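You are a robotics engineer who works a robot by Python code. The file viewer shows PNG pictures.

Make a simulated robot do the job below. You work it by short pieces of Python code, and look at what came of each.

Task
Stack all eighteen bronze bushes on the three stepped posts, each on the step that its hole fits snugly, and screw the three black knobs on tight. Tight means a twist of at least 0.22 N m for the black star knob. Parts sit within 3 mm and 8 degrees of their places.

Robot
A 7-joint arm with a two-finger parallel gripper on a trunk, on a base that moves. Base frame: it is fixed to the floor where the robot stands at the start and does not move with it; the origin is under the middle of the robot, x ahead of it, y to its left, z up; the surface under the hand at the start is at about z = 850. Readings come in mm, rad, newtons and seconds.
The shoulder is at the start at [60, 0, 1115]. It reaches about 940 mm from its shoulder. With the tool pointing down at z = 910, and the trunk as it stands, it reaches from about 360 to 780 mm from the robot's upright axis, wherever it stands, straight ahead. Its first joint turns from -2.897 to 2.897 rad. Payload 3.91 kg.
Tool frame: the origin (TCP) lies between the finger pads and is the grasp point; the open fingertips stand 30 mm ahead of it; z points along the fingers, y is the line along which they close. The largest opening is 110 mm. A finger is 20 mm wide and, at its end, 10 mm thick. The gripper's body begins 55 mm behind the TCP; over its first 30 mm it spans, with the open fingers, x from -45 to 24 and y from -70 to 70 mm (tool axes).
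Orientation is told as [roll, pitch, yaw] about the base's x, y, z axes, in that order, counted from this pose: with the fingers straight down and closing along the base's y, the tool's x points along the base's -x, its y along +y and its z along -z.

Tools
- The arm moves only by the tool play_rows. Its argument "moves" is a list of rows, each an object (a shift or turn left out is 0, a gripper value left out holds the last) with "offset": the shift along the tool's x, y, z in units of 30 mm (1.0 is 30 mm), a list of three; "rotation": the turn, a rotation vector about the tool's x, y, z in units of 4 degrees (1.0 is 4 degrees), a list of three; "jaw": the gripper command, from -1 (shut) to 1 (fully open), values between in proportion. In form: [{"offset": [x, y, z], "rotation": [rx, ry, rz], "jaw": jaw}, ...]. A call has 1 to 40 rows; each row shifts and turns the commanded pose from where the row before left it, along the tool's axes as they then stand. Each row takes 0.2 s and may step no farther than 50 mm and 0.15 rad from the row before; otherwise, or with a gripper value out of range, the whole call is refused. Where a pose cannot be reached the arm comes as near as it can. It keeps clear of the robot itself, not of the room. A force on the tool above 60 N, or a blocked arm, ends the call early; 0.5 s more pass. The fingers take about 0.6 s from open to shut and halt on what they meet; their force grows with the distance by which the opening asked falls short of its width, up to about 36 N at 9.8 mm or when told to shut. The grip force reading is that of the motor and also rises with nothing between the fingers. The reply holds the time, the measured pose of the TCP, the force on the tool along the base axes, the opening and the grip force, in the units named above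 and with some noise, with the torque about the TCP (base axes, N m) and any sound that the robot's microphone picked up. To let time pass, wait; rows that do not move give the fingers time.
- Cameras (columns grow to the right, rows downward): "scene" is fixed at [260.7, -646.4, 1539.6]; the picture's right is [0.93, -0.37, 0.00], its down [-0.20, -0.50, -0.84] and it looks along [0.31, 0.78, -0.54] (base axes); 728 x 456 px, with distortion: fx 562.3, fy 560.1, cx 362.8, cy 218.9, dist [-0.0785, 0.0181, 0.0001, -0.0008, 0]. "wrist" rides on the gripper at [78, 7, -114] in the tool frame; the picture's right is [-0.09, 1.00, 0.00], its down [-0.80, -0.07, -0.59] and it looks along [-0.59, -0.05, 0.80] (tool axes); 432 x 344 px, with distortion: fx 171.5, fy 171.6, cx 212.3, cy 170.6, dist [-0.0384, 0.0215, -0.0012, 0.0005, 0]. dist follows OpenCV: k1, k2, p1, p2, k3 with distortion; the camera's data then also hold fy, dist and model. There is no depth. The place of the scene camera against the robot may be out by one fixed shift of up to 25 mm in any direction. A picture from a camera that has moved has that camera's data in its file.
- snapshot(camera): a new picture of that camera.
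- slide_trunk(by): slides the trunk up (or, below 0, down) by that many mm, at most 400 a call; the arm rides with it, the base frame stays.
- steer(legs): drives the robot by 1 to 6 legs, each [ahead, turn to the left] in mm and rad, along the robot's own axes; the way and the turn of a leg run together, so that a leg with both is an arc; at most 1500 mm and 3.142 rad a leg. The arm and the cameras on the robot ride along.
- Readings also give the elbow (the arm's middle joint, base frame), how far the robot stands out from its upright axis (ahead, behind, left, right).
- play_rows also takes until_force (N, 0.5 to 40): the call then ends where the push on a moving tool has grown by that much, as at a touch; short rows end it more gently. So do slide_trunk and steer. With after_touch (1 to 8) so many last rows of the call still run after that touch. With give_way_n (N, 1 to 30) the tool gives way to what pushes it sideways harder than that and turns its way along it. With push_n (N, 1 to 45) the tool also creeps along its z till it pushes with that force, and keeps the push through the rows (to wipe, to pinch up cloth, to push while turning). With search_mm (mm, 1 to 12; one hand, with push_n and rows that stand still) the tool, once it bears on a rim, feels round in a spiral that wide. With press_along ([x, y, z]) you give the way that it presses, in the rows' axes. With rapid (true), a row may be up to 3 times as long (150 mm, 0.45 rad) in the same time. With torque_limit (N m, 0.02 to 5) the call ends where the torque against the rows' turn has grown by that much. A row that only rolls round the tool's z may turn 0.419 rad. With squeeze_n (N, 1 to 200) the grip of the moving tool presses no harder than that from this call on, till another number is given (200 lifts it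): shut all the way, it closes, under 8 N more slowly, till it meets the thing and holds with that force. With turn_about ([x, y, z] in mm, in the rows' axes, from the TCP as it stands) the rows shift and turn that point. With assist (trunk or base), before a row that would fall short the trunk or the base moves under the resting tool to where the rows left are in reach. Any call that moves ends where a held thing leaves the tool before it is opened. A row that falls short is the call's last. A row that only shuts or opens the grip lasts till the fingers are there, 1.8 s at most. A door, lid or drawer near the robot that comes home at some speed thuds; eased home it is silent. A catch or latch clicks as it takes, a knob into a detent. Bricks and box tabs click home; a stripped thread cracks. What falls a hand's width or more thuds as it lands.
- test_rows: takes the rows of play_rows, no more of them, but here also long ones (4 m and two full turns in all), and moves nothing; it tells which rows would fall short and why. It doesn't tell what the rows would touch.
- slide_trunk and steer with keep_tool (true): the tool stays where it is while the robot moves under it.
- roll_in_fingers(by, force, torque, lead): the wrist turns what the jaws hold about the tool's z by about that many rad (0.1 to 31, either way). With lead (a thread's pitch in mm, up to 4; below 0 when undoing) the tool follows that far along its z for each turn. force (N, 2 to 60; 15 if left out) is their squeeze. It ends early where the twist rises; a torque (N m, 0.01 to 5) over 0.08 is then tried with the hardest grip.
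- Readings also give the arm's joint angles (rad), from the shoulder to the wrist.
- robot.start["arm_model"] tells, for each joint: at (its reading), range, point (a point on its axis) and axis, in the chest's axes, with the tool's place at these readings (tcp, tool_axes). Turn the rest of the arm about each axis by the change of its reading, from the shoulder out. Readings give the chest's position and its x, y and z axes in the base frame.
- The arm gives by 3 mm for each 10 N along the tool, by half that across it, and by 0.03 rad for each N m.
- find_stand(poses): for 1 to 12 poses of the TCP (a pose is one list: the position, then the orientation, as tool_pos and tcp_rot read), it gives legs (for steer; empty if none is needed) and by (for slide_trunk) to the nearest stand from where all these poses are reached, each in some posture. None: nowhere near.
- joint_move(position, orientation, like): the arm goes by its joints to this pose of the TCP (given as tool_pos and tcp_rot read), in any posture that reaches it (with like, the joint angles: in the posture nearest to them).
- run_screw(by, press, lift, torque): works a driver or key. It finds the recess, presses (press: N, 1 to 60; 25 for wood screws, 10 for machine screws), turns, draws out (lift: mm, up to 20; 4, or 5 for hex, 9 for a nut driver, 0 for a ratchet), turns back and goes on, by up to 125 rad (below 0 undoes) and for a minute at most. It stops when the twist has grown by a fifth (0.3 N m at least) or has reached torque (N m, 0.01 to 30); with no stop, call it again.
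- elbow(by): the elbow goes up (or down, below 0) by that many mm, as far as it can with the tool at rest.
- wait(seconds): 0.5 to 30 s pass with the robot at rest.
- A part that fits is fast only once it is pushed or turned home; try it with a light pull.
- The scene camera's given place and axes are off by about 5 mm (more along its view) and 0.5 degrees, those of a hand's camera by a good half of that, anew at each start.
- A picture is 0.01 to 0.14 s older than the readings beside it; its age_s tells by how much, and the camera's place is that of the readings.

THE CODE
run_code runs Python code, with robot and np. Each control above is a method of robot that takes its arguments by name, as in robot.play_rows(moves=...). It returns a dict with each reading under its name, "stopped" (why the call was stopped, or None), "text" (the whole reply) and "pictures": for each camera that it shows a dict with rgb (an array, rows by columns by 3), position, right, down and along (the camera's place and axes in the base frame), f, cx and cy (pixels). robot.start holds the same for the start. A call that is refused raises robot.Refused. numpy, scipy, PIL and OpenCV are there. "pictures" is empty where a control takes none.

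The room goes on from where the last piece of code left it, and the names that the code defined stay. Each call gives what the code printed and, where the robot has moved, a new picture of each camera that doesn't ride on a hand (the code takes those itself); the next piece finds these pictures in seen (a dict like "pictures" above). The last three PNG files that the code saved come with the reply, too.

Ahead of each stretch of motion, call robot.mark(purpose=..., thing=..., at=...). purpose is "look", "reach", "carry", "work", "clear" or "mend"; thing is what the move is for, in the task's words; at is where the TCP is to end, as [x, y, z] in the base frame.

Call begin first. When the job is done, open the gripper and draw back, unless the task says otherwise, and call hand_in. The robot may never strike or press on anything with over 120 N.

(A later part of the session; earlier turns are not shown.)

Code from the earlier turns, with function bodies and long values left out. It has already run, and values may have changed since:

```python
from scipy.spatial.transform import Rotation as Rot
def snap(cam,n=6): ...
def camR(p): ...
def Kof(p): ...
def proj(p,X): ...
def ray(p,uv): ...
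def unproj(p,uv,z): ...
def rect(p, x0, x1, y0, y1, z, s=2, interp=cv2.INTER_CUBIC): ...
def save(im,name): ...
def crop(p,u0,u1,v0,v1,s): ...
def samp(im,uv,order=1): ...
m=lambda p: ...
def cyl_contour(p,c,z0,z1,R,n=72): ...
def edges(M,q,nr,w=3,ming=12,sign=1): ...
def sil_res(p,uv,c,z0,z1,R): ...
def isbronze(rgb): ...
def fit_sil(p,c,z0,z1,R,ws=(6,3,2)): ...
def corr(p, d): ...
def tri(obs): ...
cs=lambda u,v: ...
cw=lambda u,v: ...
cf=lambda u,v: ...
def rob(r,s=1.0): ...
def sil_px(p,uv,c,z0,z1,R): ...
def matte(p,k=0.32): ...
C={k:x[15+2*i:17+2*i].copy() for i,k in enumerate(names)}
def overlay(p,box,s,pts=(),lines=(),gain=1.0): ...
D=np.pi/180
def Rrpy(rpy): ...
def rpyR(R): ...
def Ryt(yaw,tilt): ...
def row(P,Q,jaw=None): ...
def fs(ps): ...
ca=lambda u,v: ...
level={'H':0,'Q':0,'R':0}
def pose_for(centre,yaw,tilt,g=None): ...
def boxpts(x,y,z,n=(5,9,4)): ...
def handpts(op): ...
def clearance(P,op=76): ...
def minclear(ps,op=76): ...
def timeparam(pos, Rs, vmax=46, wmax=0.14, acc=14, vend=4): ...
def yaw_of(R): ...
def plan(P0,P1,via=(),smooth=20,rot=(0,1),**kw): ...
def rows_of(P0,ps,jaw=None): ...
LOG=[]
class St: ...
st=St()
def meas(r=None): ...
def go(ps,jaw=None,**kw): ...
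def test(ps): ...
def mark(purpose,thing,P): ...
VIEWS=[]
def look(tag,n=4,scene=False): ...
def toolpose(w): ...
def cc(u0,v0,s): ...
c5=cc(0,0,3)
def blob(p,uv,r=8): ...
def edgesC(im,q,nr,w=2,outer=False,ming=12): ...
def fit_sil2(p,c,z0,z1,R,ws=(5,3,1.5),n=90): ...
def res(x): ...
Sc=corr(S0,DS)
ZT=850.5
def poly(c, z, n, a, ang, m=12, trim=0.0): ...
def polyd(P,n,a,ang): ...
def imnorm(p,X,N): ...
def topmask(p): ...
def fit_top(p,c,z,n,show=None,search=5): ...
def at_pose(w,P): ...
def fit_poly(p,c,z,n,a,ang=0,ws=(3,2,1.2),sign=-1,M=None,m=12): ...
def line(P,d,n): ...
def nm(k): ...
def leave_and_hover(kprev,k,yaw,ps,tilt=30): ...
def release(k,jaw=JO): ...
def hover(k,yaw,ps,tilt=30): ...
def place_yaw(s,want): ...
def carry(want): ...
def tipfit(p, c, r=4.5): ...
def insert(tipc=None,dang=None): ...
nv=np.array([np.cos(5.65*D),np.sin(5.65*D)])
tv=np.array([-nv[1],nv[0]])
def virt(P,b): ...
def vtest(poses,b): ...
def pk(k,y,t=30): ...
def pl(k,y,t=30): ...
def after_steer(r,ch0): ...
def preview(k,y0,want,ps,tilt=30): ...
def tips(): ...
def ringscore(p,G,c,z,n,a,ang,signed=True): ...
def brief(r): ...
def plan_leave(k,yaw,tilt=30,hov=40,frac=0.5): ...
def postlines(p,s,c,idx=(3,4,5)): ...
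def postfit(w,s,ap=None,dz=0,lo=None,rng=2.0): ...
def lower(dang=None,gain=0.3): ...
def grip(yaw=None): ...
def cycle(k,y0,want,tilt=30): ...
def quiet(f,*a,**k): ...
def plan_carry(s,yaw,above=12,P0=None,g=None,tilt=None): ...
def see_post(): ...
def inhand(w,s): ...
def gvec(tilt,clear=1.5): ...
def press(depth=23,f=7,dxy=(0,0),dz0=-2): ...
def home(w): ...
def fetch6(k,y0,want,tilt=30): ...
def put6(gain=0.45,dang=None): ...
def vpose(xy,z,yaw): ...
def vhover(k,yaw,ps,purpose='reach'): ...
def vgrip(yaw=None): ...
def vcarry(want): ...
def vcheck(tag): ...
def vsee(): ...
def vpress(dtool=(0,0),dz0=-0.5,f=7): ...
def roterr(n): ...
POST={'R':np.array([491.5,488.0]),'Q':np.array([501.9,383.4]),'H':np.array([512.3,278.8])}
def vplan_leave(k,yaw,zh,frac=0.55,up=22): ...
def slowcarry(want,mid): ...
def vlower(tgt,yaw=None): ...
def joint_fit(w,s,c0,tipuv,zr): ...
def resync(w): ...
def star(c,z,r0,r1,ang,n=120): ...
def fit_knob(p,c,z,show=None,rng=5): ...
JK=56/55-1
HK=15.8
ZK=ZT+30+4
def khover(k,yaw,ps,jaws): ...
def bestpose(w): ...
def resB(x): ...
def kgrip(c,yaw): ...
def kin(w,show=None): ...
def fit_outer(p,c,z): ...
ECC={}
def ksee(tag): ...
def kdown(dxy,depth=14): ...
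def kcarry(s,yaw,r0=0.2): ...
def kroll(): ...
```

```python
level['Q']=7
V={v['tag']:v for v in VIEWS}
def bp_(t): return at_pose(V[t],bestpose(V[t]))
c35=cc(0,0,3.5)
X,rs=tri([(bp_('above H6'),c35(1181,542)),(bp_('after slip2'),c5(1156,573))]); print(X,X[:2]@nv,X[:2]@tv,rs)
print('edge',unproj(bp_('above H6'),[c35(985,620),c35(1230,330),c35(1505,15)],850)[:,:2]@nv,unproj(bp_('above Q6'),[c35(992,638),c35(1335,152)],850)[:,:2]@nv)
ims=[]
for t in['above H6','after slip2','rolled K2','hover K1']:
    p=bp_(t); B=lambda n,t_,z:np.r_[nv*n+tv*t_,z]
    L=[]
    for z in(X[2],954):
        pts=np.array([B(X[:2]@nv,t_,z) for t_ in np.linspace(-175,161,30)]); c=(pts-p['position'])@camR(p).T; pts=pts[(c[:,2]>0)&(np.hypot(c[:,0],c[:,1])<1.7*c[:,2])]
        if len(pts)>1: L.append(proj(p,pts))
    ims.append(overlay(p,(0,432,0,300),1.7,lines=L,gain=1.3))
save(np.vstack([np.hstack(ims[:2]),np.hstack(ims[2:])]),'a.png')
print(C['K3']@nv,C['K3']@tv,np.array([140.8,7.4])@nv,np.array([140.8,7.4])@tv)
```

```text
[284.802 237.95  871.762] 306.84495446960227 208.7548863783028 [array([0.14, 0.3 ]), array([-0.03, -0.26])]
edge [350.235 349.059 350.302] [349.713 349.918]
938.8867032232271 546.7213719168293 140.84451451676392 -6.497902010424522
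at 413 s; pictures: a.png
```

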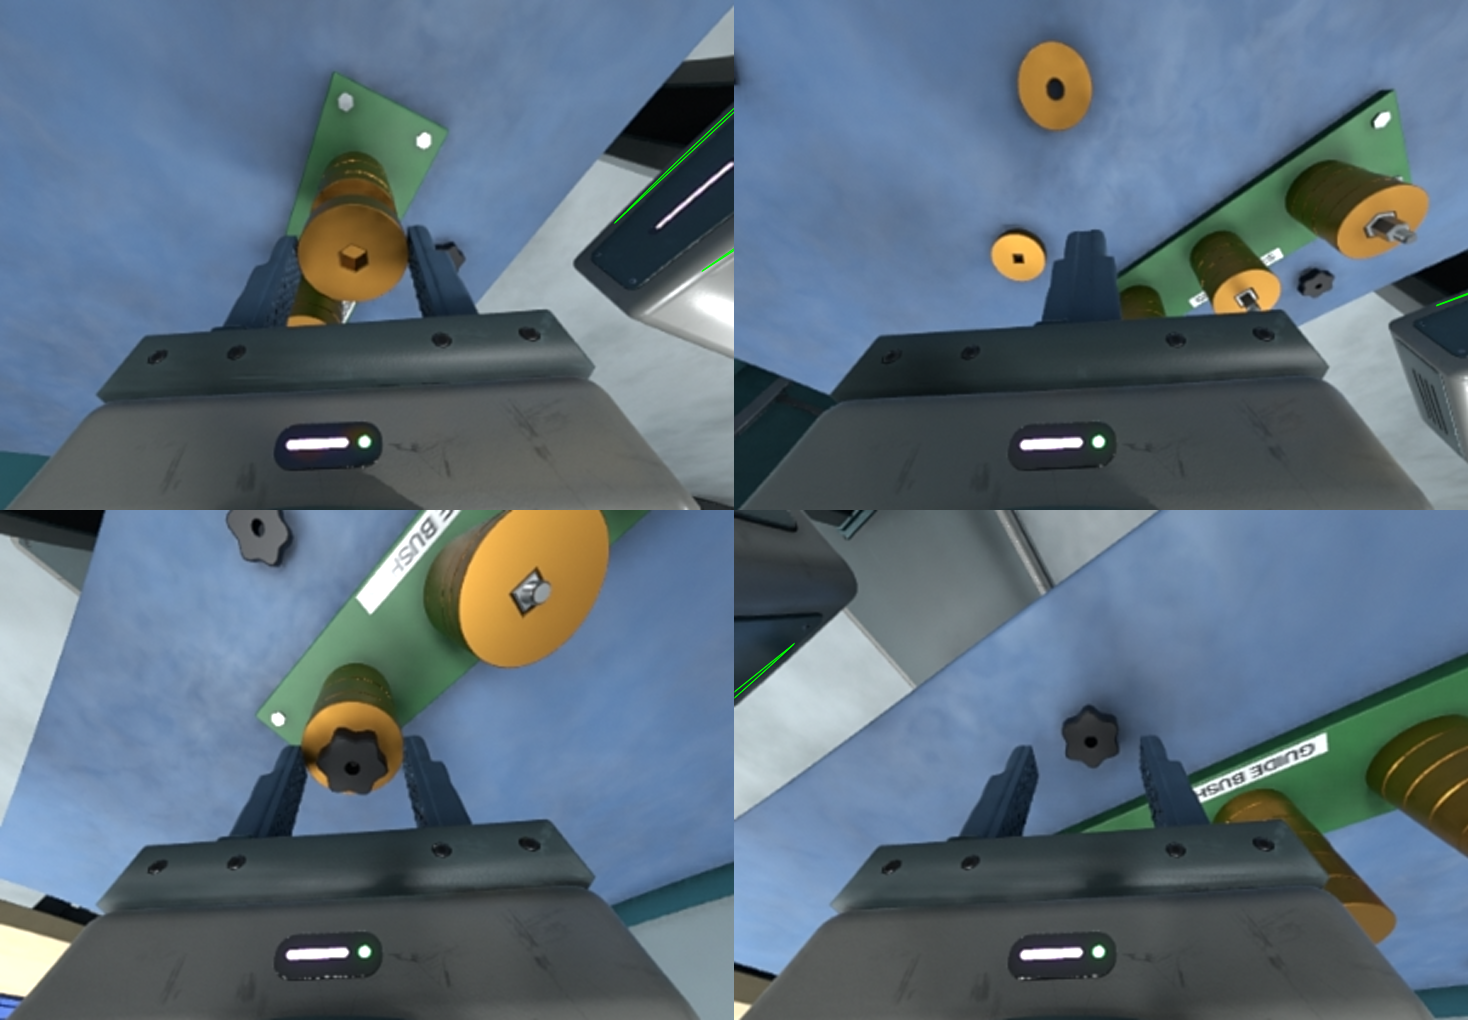

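```python
def yaw_of(R):
    y=rpyR(R)[2]/D; return y+360 if y<-150 else y
def sim(b,legs):
    x,y,h=b; out=[]
    for a,t in legs:
        for i in range(50): x+=a/50*np.cos(h+t/100); y+=a/50*np.sin(h+t/100); h+=t/50; out.append((x,y,h))
    return np.array(out)
b0=np.array([140.8,7.4,0.0982]); legs=[[-110,0],[0,1.48],[390,0],[190,-1.48]]
tr=sim(b0,legs); bB=tr[-1]; print(bB,bB[:2]@nv,bB[:2]@tv)
def pt(tr,a,b): return np.c_[tr[:,0]+a*np.cos(tr[:,2])-b*np.sin(tr[:,2]),tr[:,1]+a*np.sin(tr[:,2])+b*np.cos(tr[:,2])]
for nme,a,b in[('boxFR',172,-170),('boxFL',172,222),('boxRR',-250,-170),('baseFR',248,-200),('baseFL',248,200),('wheel',0,-258)]:
    P=pt(tr,a,b); print(nme,(P@nv).max().round(),'legs',np.hypot(P@nv-411,P@tv+243).min().round(),np.hypot(P@nv-411,P@tv-900).min().round())
def virt(P,b,dz=45):
    Rz=Rot.from_euler('z',b0[2]-b[2]).as_matrix(); return (Rz@(P[0]-[b[0],b[1],dz])+[b0[0],b0[1],0],Rz@P[1])
for dn in(0,-10,-20):
    b=bB+np.r_[nv*dn,0]; print(dn,vtest([vpose([570,420],1090,-40),vpose(C['K3'],ZK+32,56.6),vpose(C['K3'],ZK,56.6),vpose(POST['R'],1030,60),vpose(POST['R'],987,60)],b))
```

```text
[144.235 515.32    0.098] 194.26834166445195 498.6160714543986
boxFR 371.0 legs 120.0 395.0
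boxFL 366.0 legs 469.0 182.0
boxRR 213.0 legs 230.0 738.0
baseFR 452.0 legs 44.0 314.0
baseFL 442.0 legs 437.0 161.0
wheel 323.0 legs 190.0 549.0
0 every row is in reach
-10 every row is in reach
-20 every row is in reach
at 413 s; pictures: scene
```

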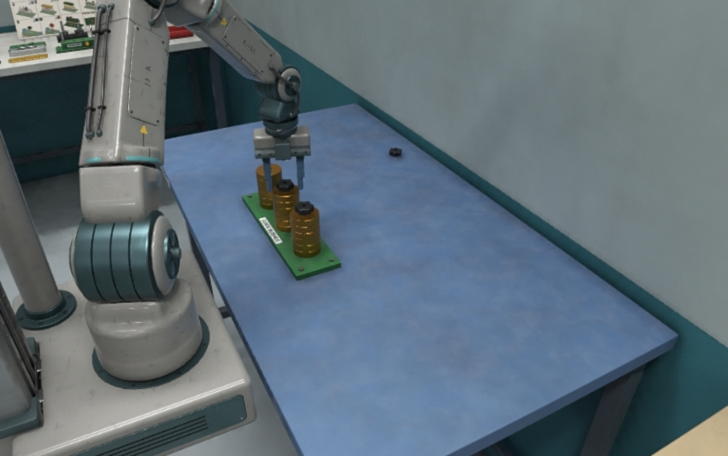

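```python
Pu=vpose([540,410],1040,-60); ps=plan(st.cmd,Pu,via=[st.cmd[0]+[0,0,42]],smooth=10,rot=(0.3,1)); print(len(ps),minclear(ps[2:],56),test(ps))
mark('clear','black knob',(Pu[0]+[0,0,45],Pu[1])); r=go(ps,JK); assert not r['stopped']
r=robot.slide_trunk(by=45); st.r=r; print(r['tool_pos'],r['stopped']); assert not r['stopped']
mark('reach','black knob',vpose(C['K3'],ZK,56.6))
r=robot.steer(legs=[[-124,0],[0,1.48],[395,0],[190,-1.48]],keep_tool=True); st.r=r; print(r['text'])
w=look('after drive2',4); st.cmd=bestpose(w); print(st.cmd[0],rpyR(st.cmd[1])/D); b=np.array(r['robot x, y, heading']); print(b[:2]@nv,b[:2]@tv)
save(crop(w,0,432,0,344,3),'b.png')
```

```text
9 {'R': 76.4, 'Q': 21.5, 'H': 70.6, 'table': 144.8} every row is in reach
t 414.6 pos [541.3, 409.7, 1040.4] err [ 1.3 -0.3  0.4] [-0.16  0.17 -0.05] F [0.9, 0.7, -0.3] T [0.01, -0.01, -0.01] open 56.1 stop 
[540.8, 411.0, 1083.3] None
time: 450.8
tool_pos: [540.5, 418.4, 1086.2]
tcp_rot: [0.001, -0.005, -1.036]
contact_force: [-1.1, -0.1, -0.4]
ft_torque: [0.0, -0.02, 0.05]
opening: 56.1
gripper_force: 0.0
joint angles: [0.103, 0.216, -0.349, 2.206, 0.106, 0.73, 0.641]
elbow: [297.0, 517.7, 1525.2]
trunk travel left (down, up): [-607.0, 3.0]
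robot x, y, heading: [122.1, 518.7, 0.133]
stands out: [465.0, 252.0, 258.0, 258.0]
chest position: [120.5, 518.7, 1161.2]
chest axes: [[0.9915, 0.1302, 0.0], [-0.1302, 0.9915, 0.0], [0.0, 0.0, 1.0]]
[ 541.143  417.841 1086.258] [  0.089  -0.333 -59.447]
172.573543174702 504.1591734721578
at 451 s; pictures: scene, b.png
```

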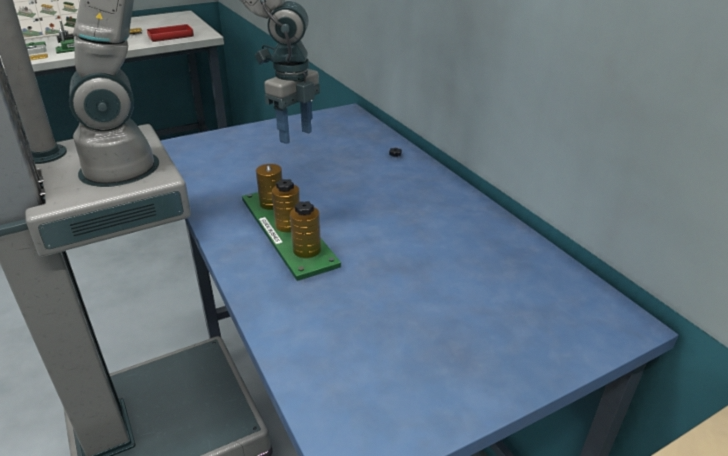

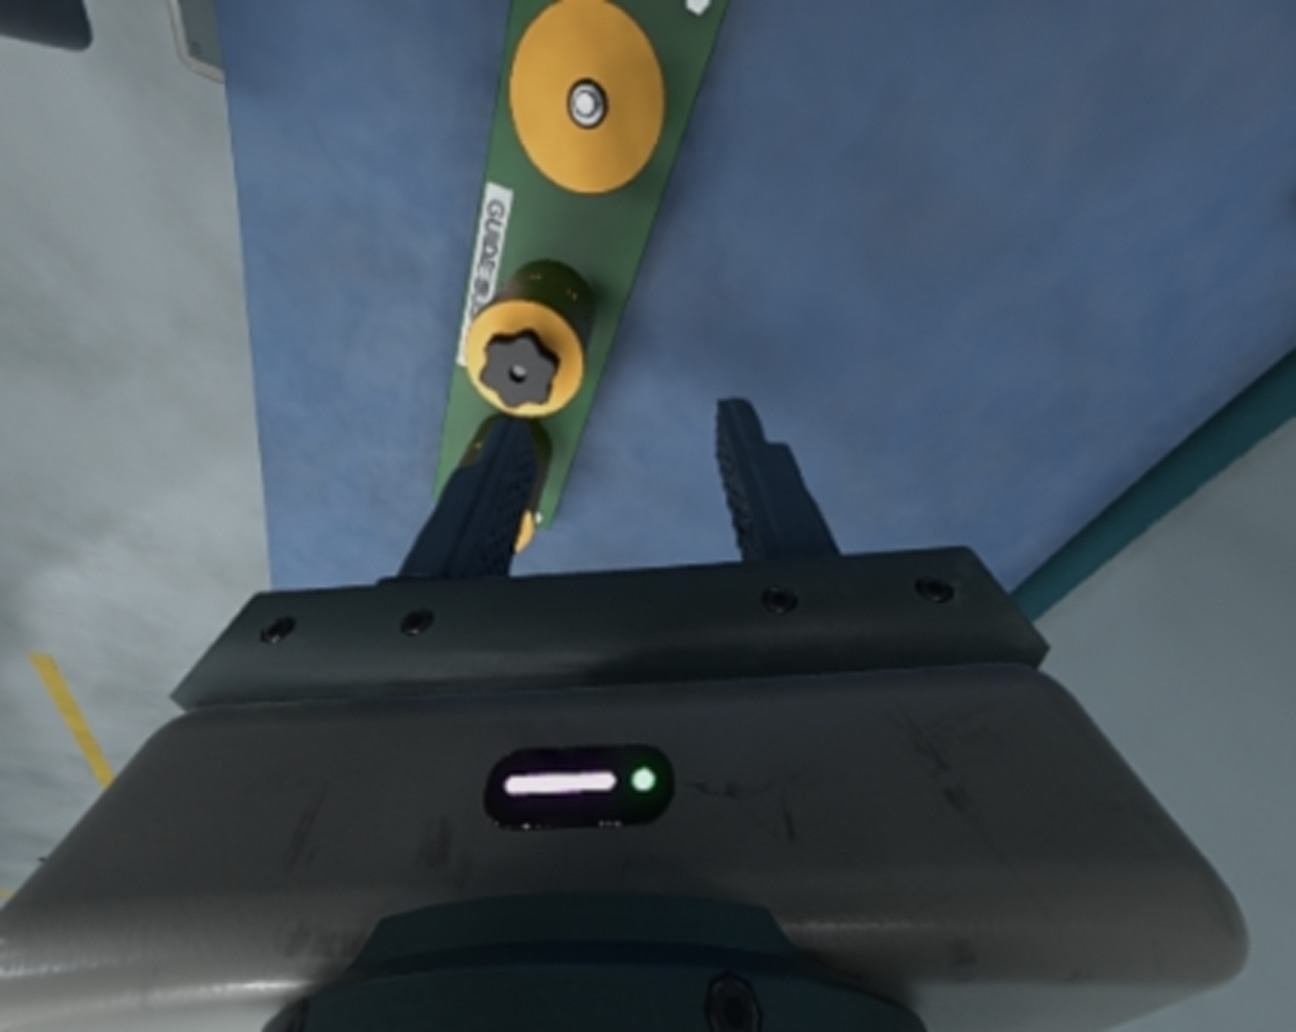

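```python
V={v['tag']:v for v in VIEWS}
def nz(p,uv):
    d=ray(p,uv)[0]; return np.array([p['position'][:2]@nv,p['position'][2]]),np.array([d[:2]@nv,d[2]])
Ls=[nz(bp_('after slip'),c5(266,0)),nz(bp_('after slip'),c5(0,275)),nz(bp_('after drive2'),c5(1290,420)),nz(bp_('after drive2'),c5(1032,622)),nz(Sc,(300,58)),nz(Sc,(727,352))]
A=[];bb=[]
for o,d in Ls: d=d/np.linalg.norm(d); n_=np.array([d[1],-d[0]]); A.append(n_); bb.append(n_@o)
X=np.linalg.lstsq(np.array(A),np.array(bb),rcond=None)[0]; print('wall line n,z',X,np.array(A)@X-bb)
print('far edge',unproj(bp_('after slip'),[c5(375,0),c5(0,388)],850)[:,:2]@nv)
p=at_pose(w,st.cmd); t=tipfit(p,POST['R'],6); print('R tip',t['c'],t['a'])
for y in(-3.4,56.6):
    Pg=vpose(C['K3'],ZK,y); ps=plan(st.cmd,vpose(C['K3'],ZK+32,y)); print(y,((Pg[0]+handpts(56)@Pg[1].T)[:,:2]@nv).max().round(),minclear(ps,56),test(ps+[Pg]))
```

```text
wall line n,z [1007.33   896.898] [ 2.838  4.511  2.944  2.011 -7.641 -4.627]
far edge [1024.588 1025.187]
R tip [492.05 488.38] 2.8221813396187505
-3.4 1004.0 {'R': 96.3, 'Q': 71.2, 'H': 117.0, 'table': 36.0} every row is in reach
56.6 1024.0 {'R': 99.9, 'Q': 69.8, 'H': 116.4, 'table': 36.0} every row is in reach
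at 451 s; pictures: scene
```

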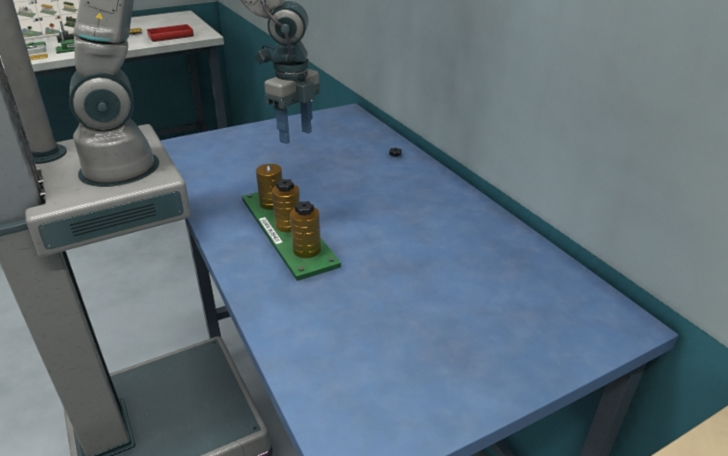

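```python
print(st.cmd, C['K3'], ZK, JK, POST)
ps=plan(st.cmd,vpose(C['K3'],ZK+32,-3.4))
for p in ps: print(np.round(p[0],1), round(yaw_of(p[1]),1))
print(test(ps))
print(minclear(ps,56))
```

```text
(array([ 541.143,  417.841, 1086.258]), array([[-0.508,  0.861,  0.004],
       [ 0.861,  0.508, -0.004],
       [-0.006,  0.002, -1.   ]])) [880.5 636.5] 884.5 0.018181818181818077 {'R': array([491.9, 488. ]), 'Q': array([502.3, 383.5]), 'H': array([512.7, 279.1])}
[ 549.   422.9 1082.3] -58.2
[ 566.4  434.1 1073.6] -55.3
[ 593.5  451.6 1060.1] -50.8
[ 626.9  473.1 1043.4] -45.3
[ 660.5  494.7 1026.6] -39.7
[ 694.   516.4 1009.8] -34.2
[727.6 538.  993. ] -28.7
[761.2 559.6 976.2] -23.1
[794.7 581.2 959.4] -17.6
[828.2 602.8 942.7] -12.0
[855.2 620.2 929.1] -7.6
[872.7 631.4 920.4] -4.7
[880.5 636.5 916.5] -3.4
every row is in reach
{'R': 96.3, 'Q': 71.2, 'H': 117.0, 'table': 36.0}
at 451 s; pictures: scene
```

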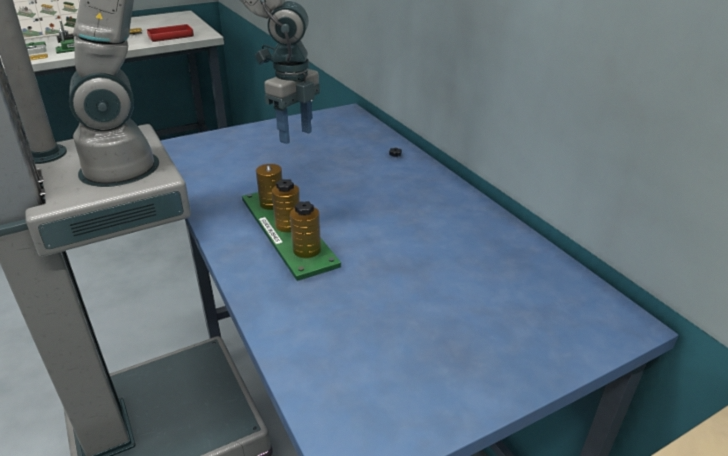

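```python
ps=plan(st.cmd,vpose(C['K3'],ZK+32,-3.4))
w=khover('K3',-3.4,ps,JK)
print(st.o)
```

```text
t 454.0 pos [878.5, 638.8, 915.0] err [-2.   2.3 -1.5] [-0.17  0.01  0.42] F [1.1, 0.1, 0.4] T [0.01, -0.03, 0.0] open 56.1 stop 
pic err [-2.19  2.41 -2.22] q [-0.038, 1.283, -0.024, 0.723, 0.024, 1.138, 0.206]
knob hole [882.63 638.35] r 3.94 sd 0.16 | star [-0.7   0.28] r0 17.05 r1 1.71 lobe 56.4 sd 0.34
{'c': array([882.632, 638.346]), 'a': np.float64(3.9423722242511654), 'co': array([881.928, 638.626]), 'r0': np.float64(17.04534907539538), 'r1': np.float64(1.7125373794038024), 'ang': np.float64(56.39007207076481), 'z': 866.3, 'im': array([[[115, 147, 189],
        [115, 147, 189],
        [115, 147, 189],
        ...,
        [ 75,  99, 131],
        [ 75,  99, 131],
        [ 75,  99, 131]],

       [[115, 147, 189],
        [115, 147, 189],
        [115, 147, 189],
        ...,
        [ 75,  99, 131],
        [ 75,  99, 131],
        [ 75,  99, 131]],

       [[115, 147, 189],
        [115, 147, 189],
        [115, 147, 189],
        ...,
        [ 75,  99, 131],
        [ 75,  99, 131],
        [ 75,  99, 131]],

       ...,

       [[ 69,  90, 115],
        [ 68,  90, 115],
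        [ 69,  90, 116],
        ...,
        [ 71,  93, 122],
        [ 71,  93, 122],
        [ 71,  93, 122]],

       [[ 69,  90, 116],
        [ 69,  90, 115],
        [ 69,  90, 116],
        ...,
        [ 71,  93, 122],
        [ 71,  93, 122],
        [ 71,  93, 122]],

       [[ 69,  90, 116],
        [ 69,  90, 115],
        [ 69,  90, 116],
        ...,
        [ 71,  93, 122],
        [ 71,  93, 122],
        [ 71,  93, 122]]], shape=(480, 512, 3), dtype=uint8)}
at 454 s; pictures: scene, a.png
```

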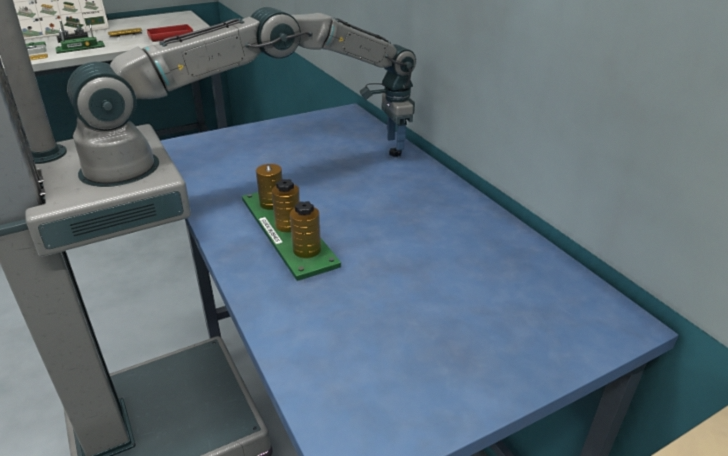

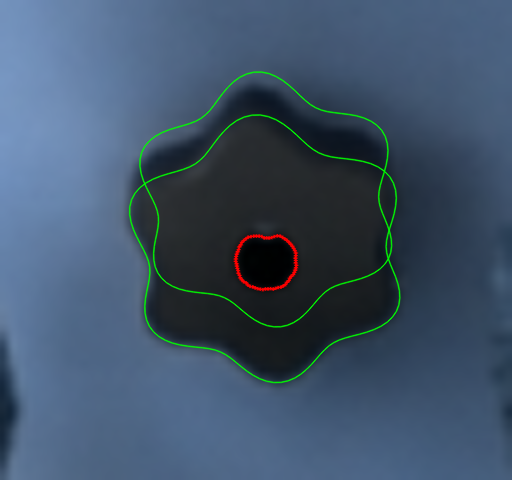

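```python
w=look('hover K3 b',8)
bp=bestpose(w); print(bp[0], rpyR(bp[1])/D, toolpose(w)[0], bp[0]-st.cmd[0])
o=fit_knob(at_pose(w,bp),C['K3'],ZT+HK,'a.png')
```

```text
[878.568 638.475 915.273] [-0.133 -0.044 -3.102] [878.307 638.91  914.276] [-1.932  1.975 -1.227]
knob hole [880.16 640.32] r 3.89 sd 0.15 | star [-0.71  0.25] r0 16.92 r1 1.71 lobe 56.7 sd 0.38
at 454 s; pictures: a.png
```

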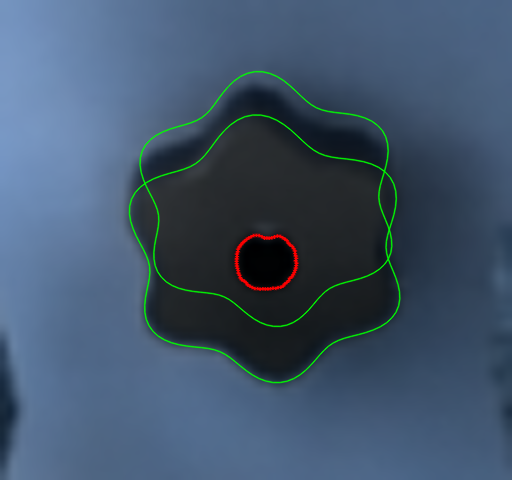

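```python
st.cmd=bp; st.o=o
w=kgrip(st.o['c'],-3.3)
print(st.g, st.ztop, bestpose(w)[0])
```

```text
t 456.0 pos [880.4, 641.4, 884.3] err [ 0.2  1.1 -0.2] [ 0.23 -0.01 -0.25] F [0.4, -0.4, 0.3] T [-0.04, 0.0, 0.01] open 36.1 stop 
knob hole [ 0.37 -0.02] r 4.09 sd 0.07 | star [-0.79 -0.06] r0 16.73 r1 1.83 lobe 0.8 sd 0.64
in hand [-0.37 -0.02 18.33]
[-0.368 -0.024 18.33 ] 18.330388604334416 [880.533 640.665 884.686]
at 456 s; pictures: scene, a.png
```

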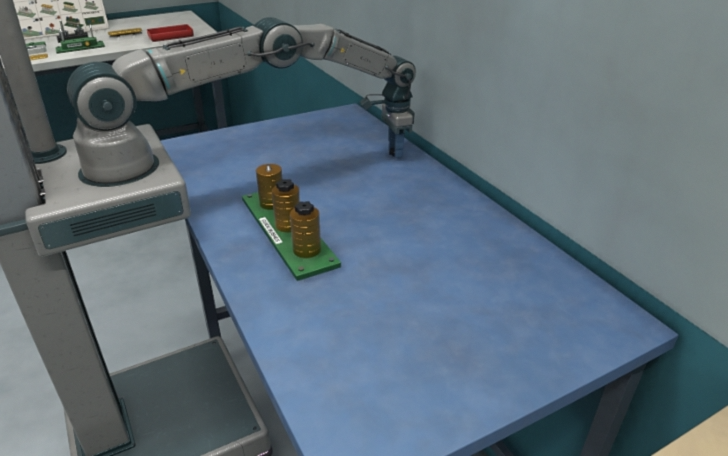

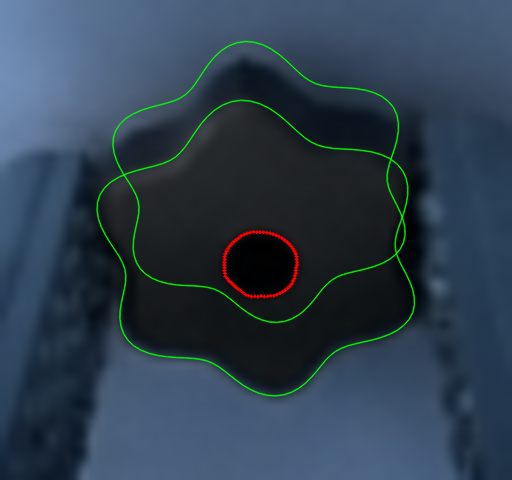

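```python
print(st.r['text'])
r=robot.snapshot(camera='wrist'); print(r['text'])
for c,l in LOG[-14:]:
    print({k:l[k] for k in l if 'open' in k or 'grip' in k or k=='time'})
```

```text
time: 456.0
tool_pos: [880.4, 641.4, 884.3]
tcp_rot: [0.004, 0.0, -0.062]
contact_force: [0.4, -0.4, 0.3]
ft_torque: [-0.04, 0.0, 0.01]
opening: 36.1
gripper_force: 35.6
joint angles: [-0.037, 1.344, -0.023, 0.682, 0.028, 1.115, 0.213]
elbow: [552.8, 588.7, 1209.6]
joints allow a turn about the tool's z of: [2.967, -3.491]
trunk travel left (down, up): [-607.0, 3.0]
robot x, y, heading: [122.1, 518.7, 0.133]
stands out: [817.0, 252.0, 258.0, 258.0]
chest position: [120.7, 518.9, 1161.2]
chest axes: [[0.9915, 0.1302, -0.0002], [-0.1302, 0.9915, -0.0002], [0.0002, 0.0002, 1.0]]
taken
{'time': 272.5, 'opening': 57.4, 'gripper_force': 36.4}
{'time': 273.1, 'opening': 76.4, 'gripper_force': 0.1}
{'time': 276.3, 'opening': 56.7, 'gripper_force': 0.1}
{'time': 278.4, 'opening': 34.4, 'gripper_force': 36.1}
{'time': 282.7, 'opening': 34.4, 'gripper_force': 35.8}
{'time': 284.7, 'opening': 34.4, 'gripper_force': 36.3}
{'time': 285.1, 'opening': 34.4, 'gripper_force': 36.0}
{'time': 345.9, 'opening': 56.1, 'gripper_force': 0.1}
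{'time': 347.9, 'opening': 34.1, 'gripper_force': 35.4}
{'time': 351.9, 'opening': 34.1, 'gripper_force': 35.7}
{'time': 353.7, 'opening': 34.1, 'gripper_force': 36.0}
{'time': 414.6, 'opening': 56.1, 'gripper_force': 0.1}
{'time': 454.0, 'opening': 56.1, 'gripper_force': 0.1}
{'time': 456.0, 'opening': 36.1, 'gripper_force': 35.6}
at 456 s; pictures: none, as the robot has not moved
```

```python
print([ (i,v.get('tag')) for i,v in enumerate(VIEWS)][-16:])
w=look('grip K3 b',6)
gs=[v for v in VIEWS if str(v.get('tag','')).startswith('grip K')]
save(np.hstack([overlay(v,(150,270,100,190),4,gain=1.8) for v in gs]),'a.png')
o=kin(w); print(robot.snapshot(camera='wrist').keys())
```

```text
[(107, 'pre H6'), (108, 'seat H6'), (109, 'hover K2'), (110, 'grip K2'), (111, 'above K2'), (112, 'touch K2'), (113, 'rolled K2'), (114, 'hover K1'), (115, 'grip K1'), (116, 'above K1'), (117, 'touch K1'), (118, 'rolled K1'), (119, 'after drive2'), (120, 'hover K3'), (121, 'hover K3 b'), (122, 'grip K3')]
knob hole [ 0.35 -0.03] r 4.10 sd 0.06 | star [-0.8  -0.02] r0 16.77 r1 1.80 lobe 0.9 sd 0.59
in hand [-0.35 -0.03 18.33]
dict_keys(['stopped', 'text', 'taken', 'pictures'])
at 456 s; pictures: a.png
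```

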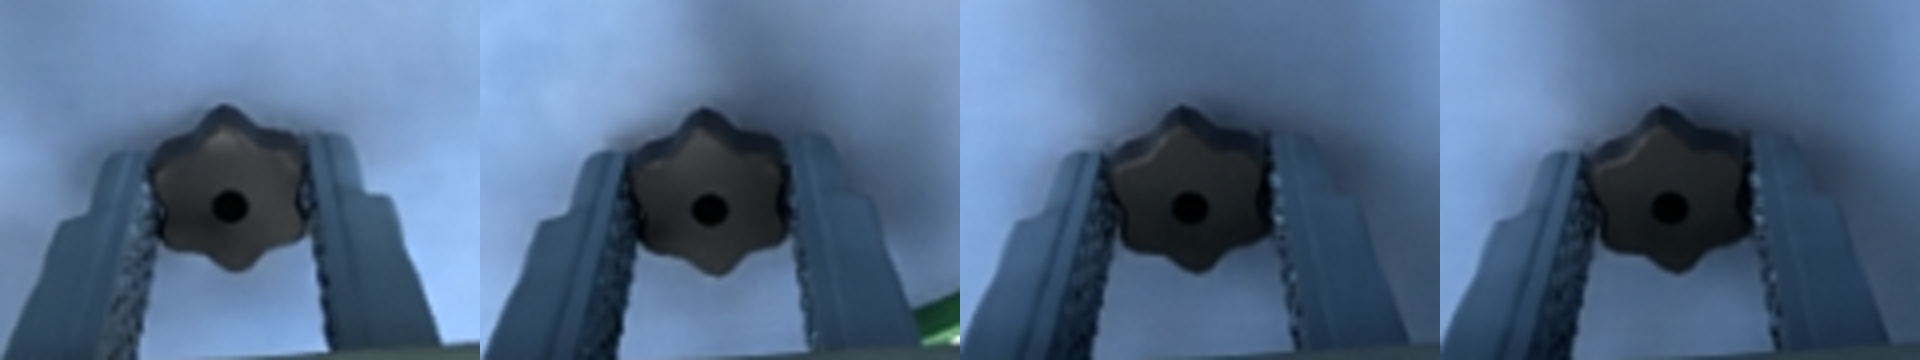

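```python
print(ECC)
st.g=o['g']
w=kcarry('R',55,0.35)
```

```text
{'R': array([-0.055, -0.139]), 'Q': array([-0.018,  0.114]), 'H': array([0.251, 0.276])}
18 {'R': 17.2, 'Q': 52.0, 'H': 150.2, 'table': 7.0} every row is in reach
t 460.0 pos [492.4, 487.2, 1006.5] err [ 0.7 -0.5 -0.2] [ 0.09  0.22 -0.28] F [0.6, -0.5, 0.7] T [-0.01, 0.0, 0.04] open 36.1 stop 
knob hole [ 0.3  -0.07] r 4.00 sd 0.06 | star [-0.74  0.26] r0 16.79 r1 1.72 lobe 0.7 sd 0.31
in hand [-0.3  -0.07 18.33]
pose err [ 0.62 -0.48  0.82] bush [491.11 488.05] R 28.54 n 76 sd 0.27 stud - knob [-0.85 -0.03]
at 460 s; pictures: scene, b.png
```

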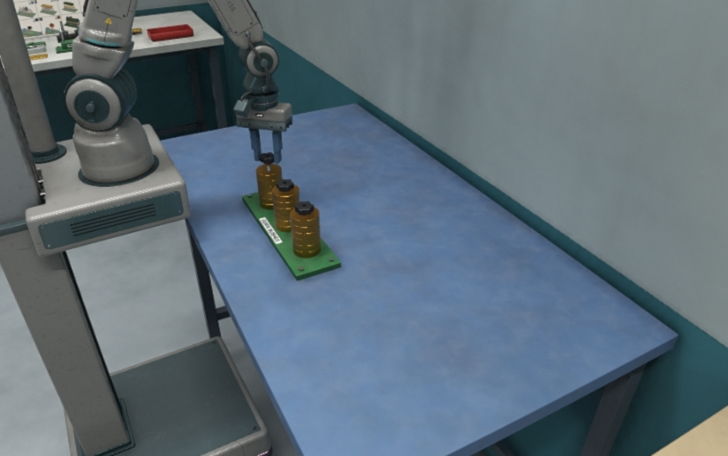

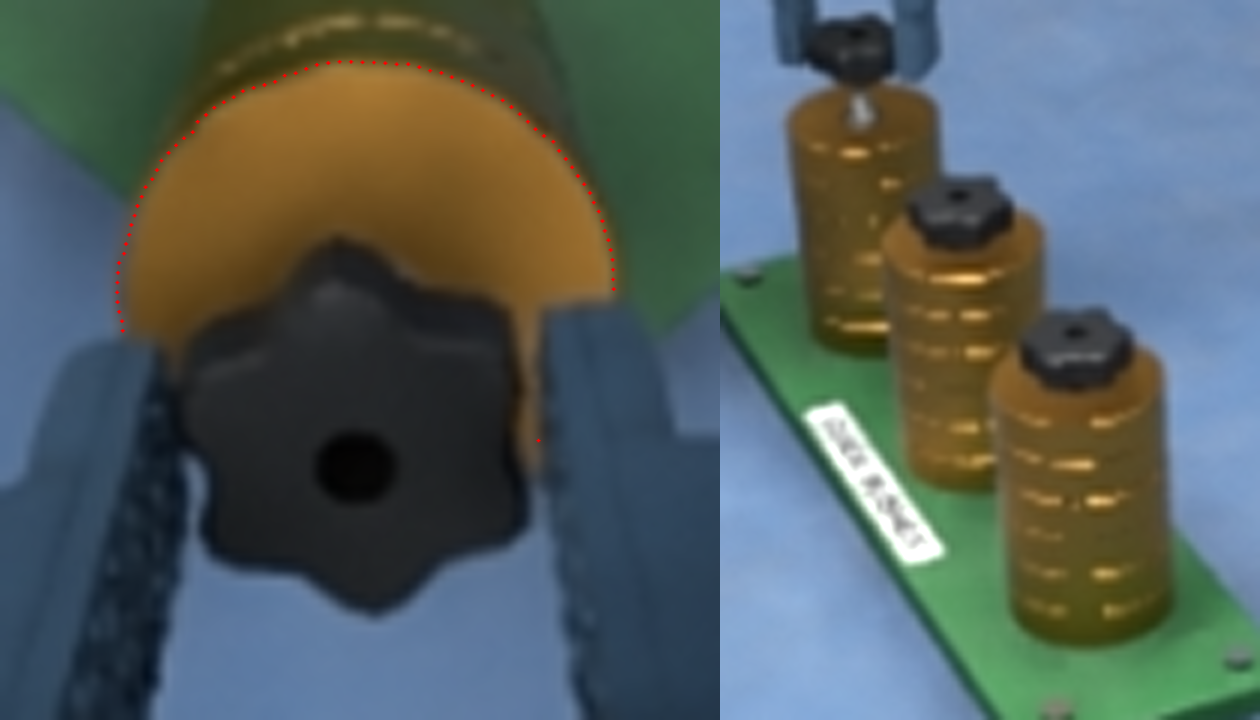

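```python
kdown(0.8*st.off,15)
```

```text
t 461.9 pos [491.4, 488.8, 994.1] err [0.4 1.1 2.4] [ 0.15  0.31 -0.28] F [-0.1, 0.2, 0.3] T [0.01, 0.03, 0.01] open 36.1 stop stopped in row 6: the force on the tool changed by as much as was aske
knob hole [ 0.22 -0.03] r 4.03 sd 0.06 | star [-0.69  0.33] r0 16.85 r1 1.66 lobe 0.7 sd 0.46
in hand [-0.22 -0.03 18.33]
pose err [0.53 0.61 0.83] bush [491.14 487.63] R 28.58 n 64 sd 0.17 stud - knob [-0.06 -0.38]
knob bottom z 960.2
["joints allow a turn about the tool's z of: [5.236, -3.142]"]
at 462 s; pictures: scene, b.png
```

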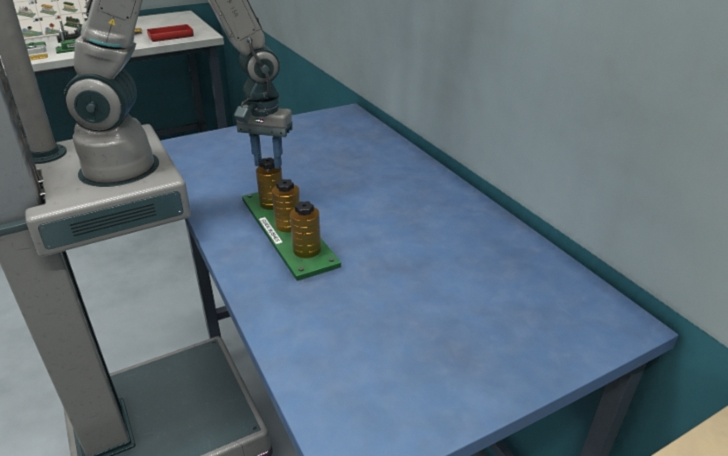

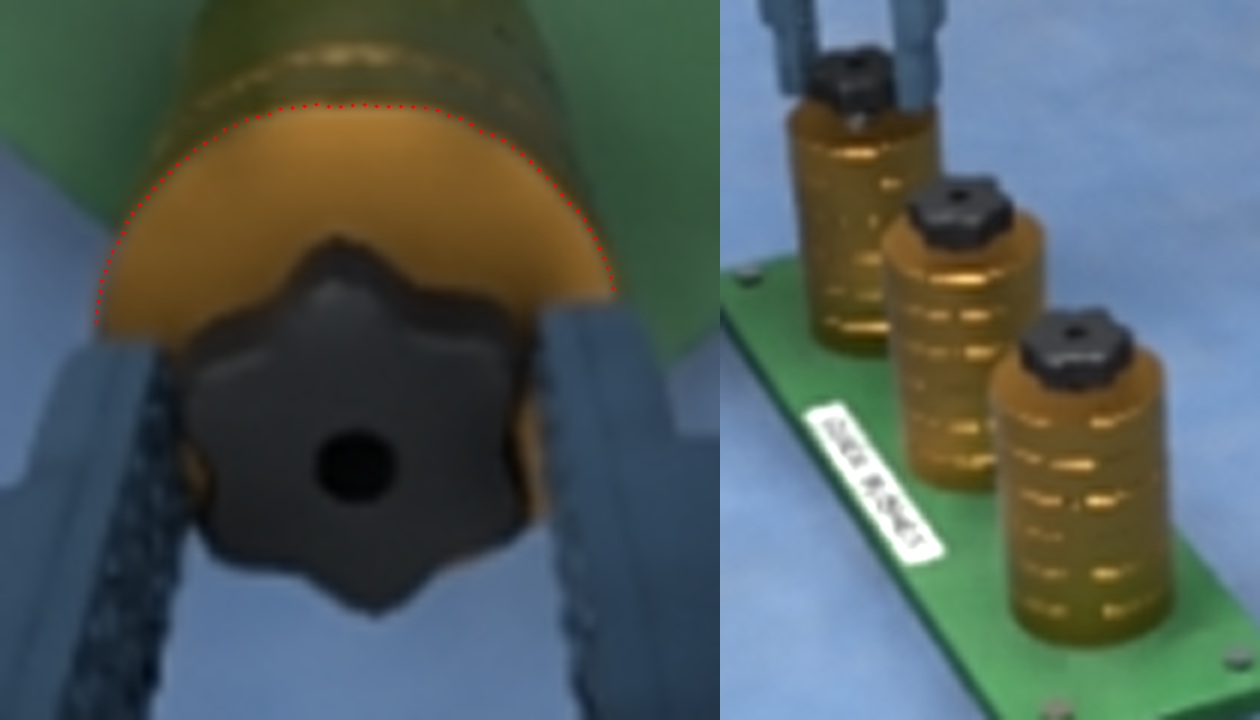

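```python
w=kroll()
```

```text
time: 523.4
tool_pos: [491.6, 488.4, 989.2]
tcp_rot: [0.0, 0.003, -1.997]
contact_force: [0.1, 0.0, -0.1]
mean force: [0.12, 0.05, 0.13]
ft_torque: [0.02, 0.02, -0.02]
opening: 56.7
gripper_force: 0.0
joint angles: [-0.3, 0.387, -0.613, 2.463, 0.574, 0.417, 1.316]
elbow: [342.6, 576.9, 1501.8]
trunk travel left (down, up): [-606.0, 4.0]
robot x, y, heading: [122.1, 518.7, 0.133]
stands out: [435.0, 252.0, 258.0, 258.0]
chest position: [120.6, 518.8, 1161.0]
chest axes: [[0.9915, 0.1301, 0.0], [-0.1301, 0.9915, -0.0001], [0.0, 0.0001, 1.0]]
fingers rolled: 25.866
strokes: 10
stopped: the twist at the wrist rose to the torque asked for
[491.875 487.83  989.95 ] [   0.036    0.12  -114.45 ]
knob hole [0.57 0.03] r 3.85 sd 0.07 | star [ 0.2  -0.13] r0 17.10 r1 1.83 lobe 35.9 sd 0.72
in hand [-0.57  0.03 18.33]
at 523 s; pictures: scene, b.png
```

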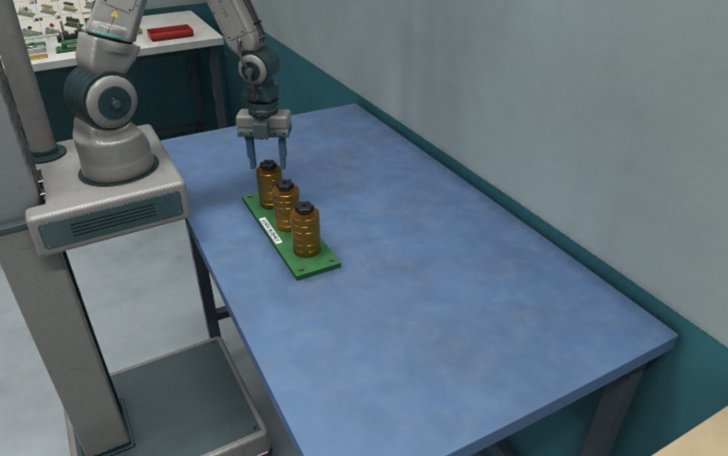

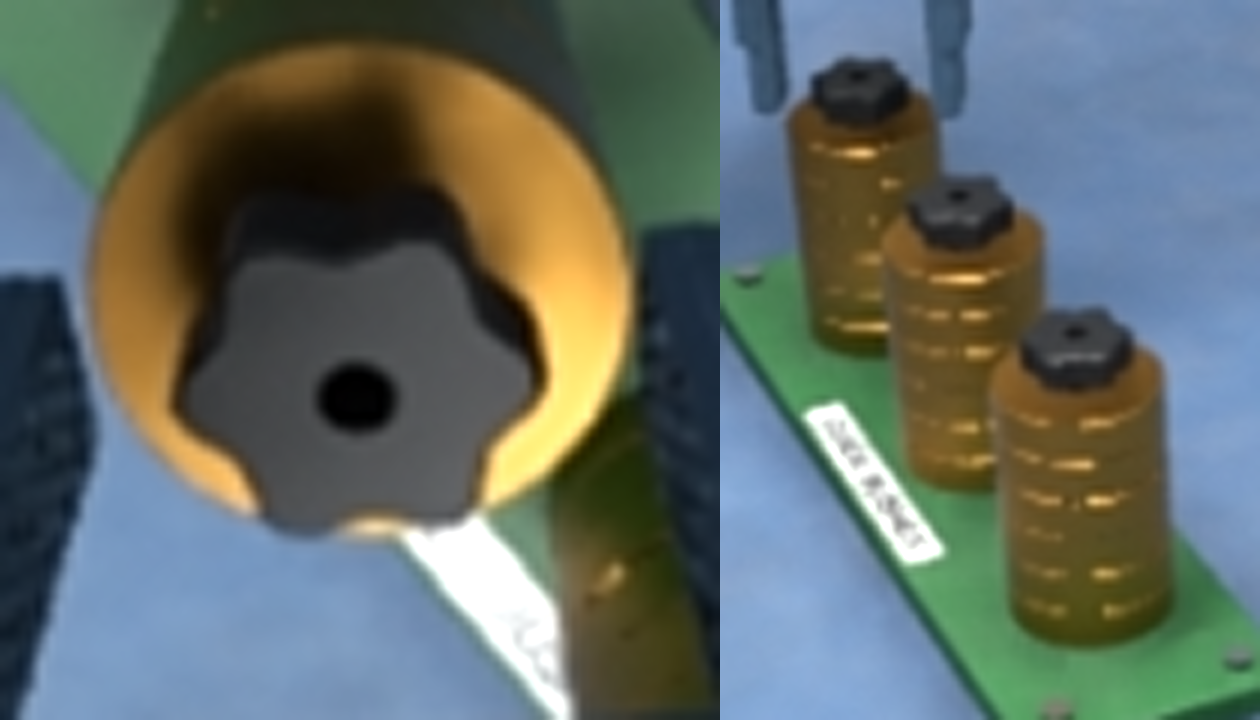

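```python
level['R']=7
Pu=vpose(st.cmd[0][:2],1110,yaw_of(st.cmd[1])); ps=plan(st.cmd,Pu); tx=test(ps); print(tx); assert tx=='every row is in reach'
mark('clear','black knob',Pu); r=go(ps,JK)
w=look('final',6,scene=True)
save(np.clip(crop(w['scene'],230,350,145,285,7)*1.35,0,255),'a.png')
save(overlay(w,(0,432,0,344),3,gain=1.2),'b.png')
```

```text
every row is in reach
t 525.1 pos [491.2, 487.0, 1109.4] err [-0.7 -0.8 -0.6] [ 0.16 -0.07  0.09] F [0.9, 0.6, 0.3] T [0.04, 0.0, 0.02] open 56.7 stop
at 525 s; pictures: scene, a.png, b.png
```

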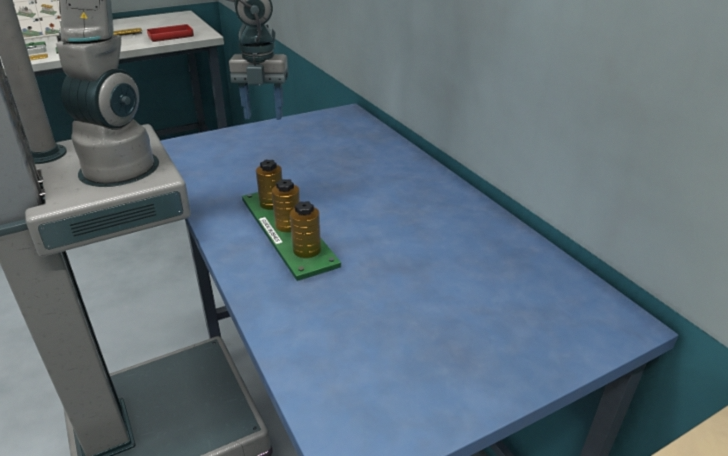

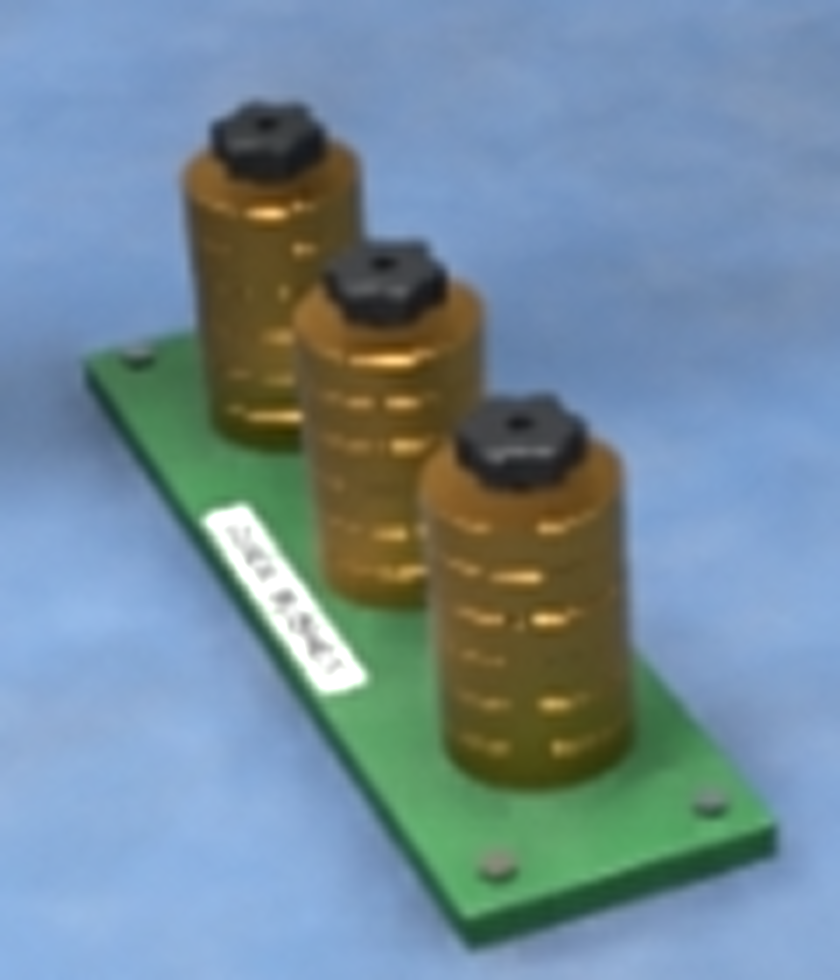

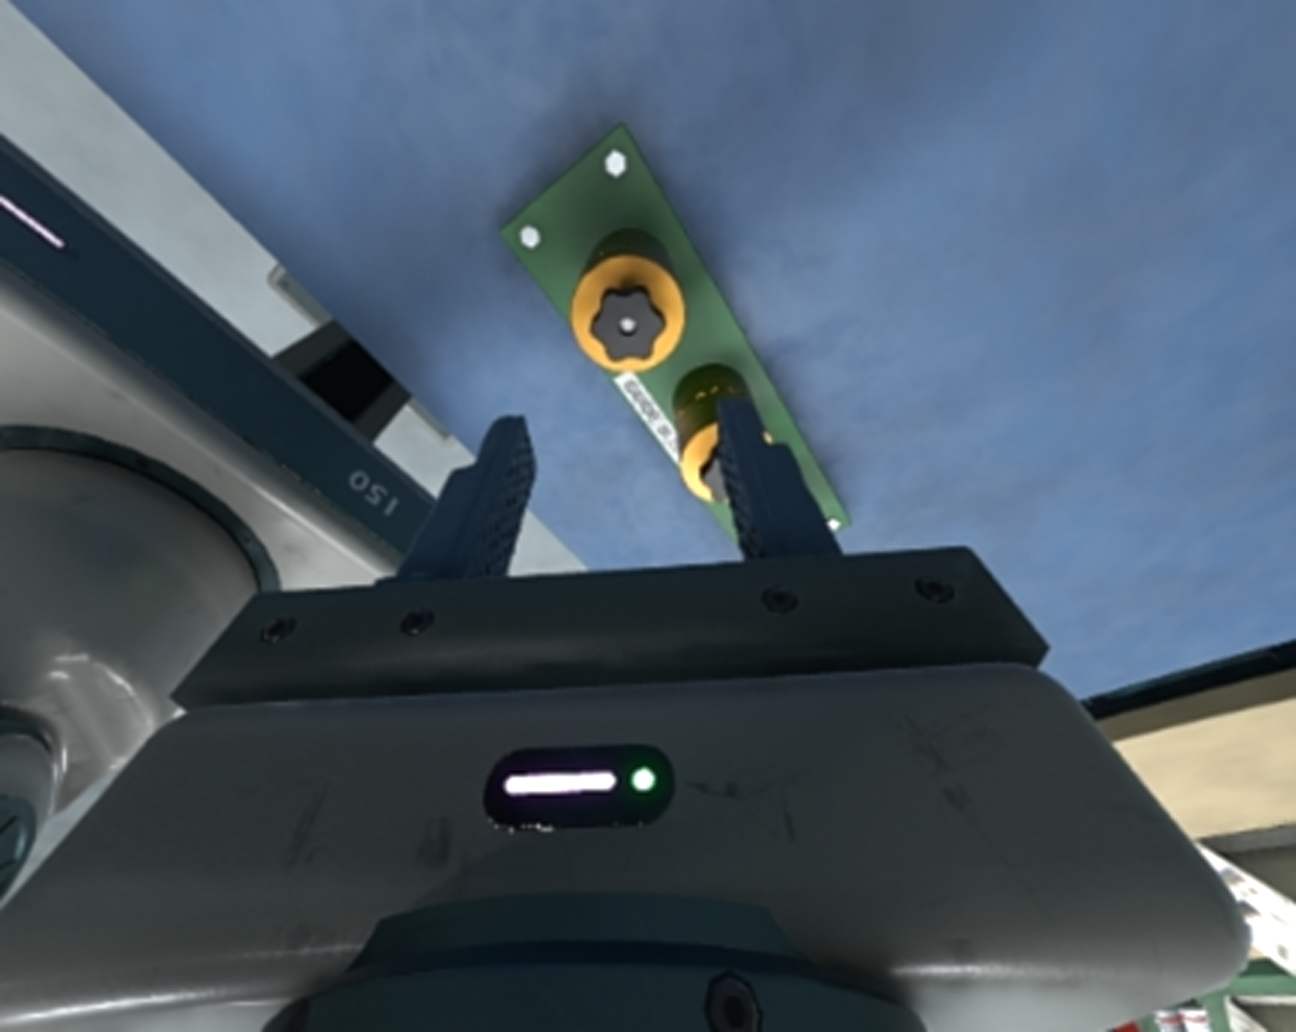

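Request:
hand_in()

```text
Handed in.
```

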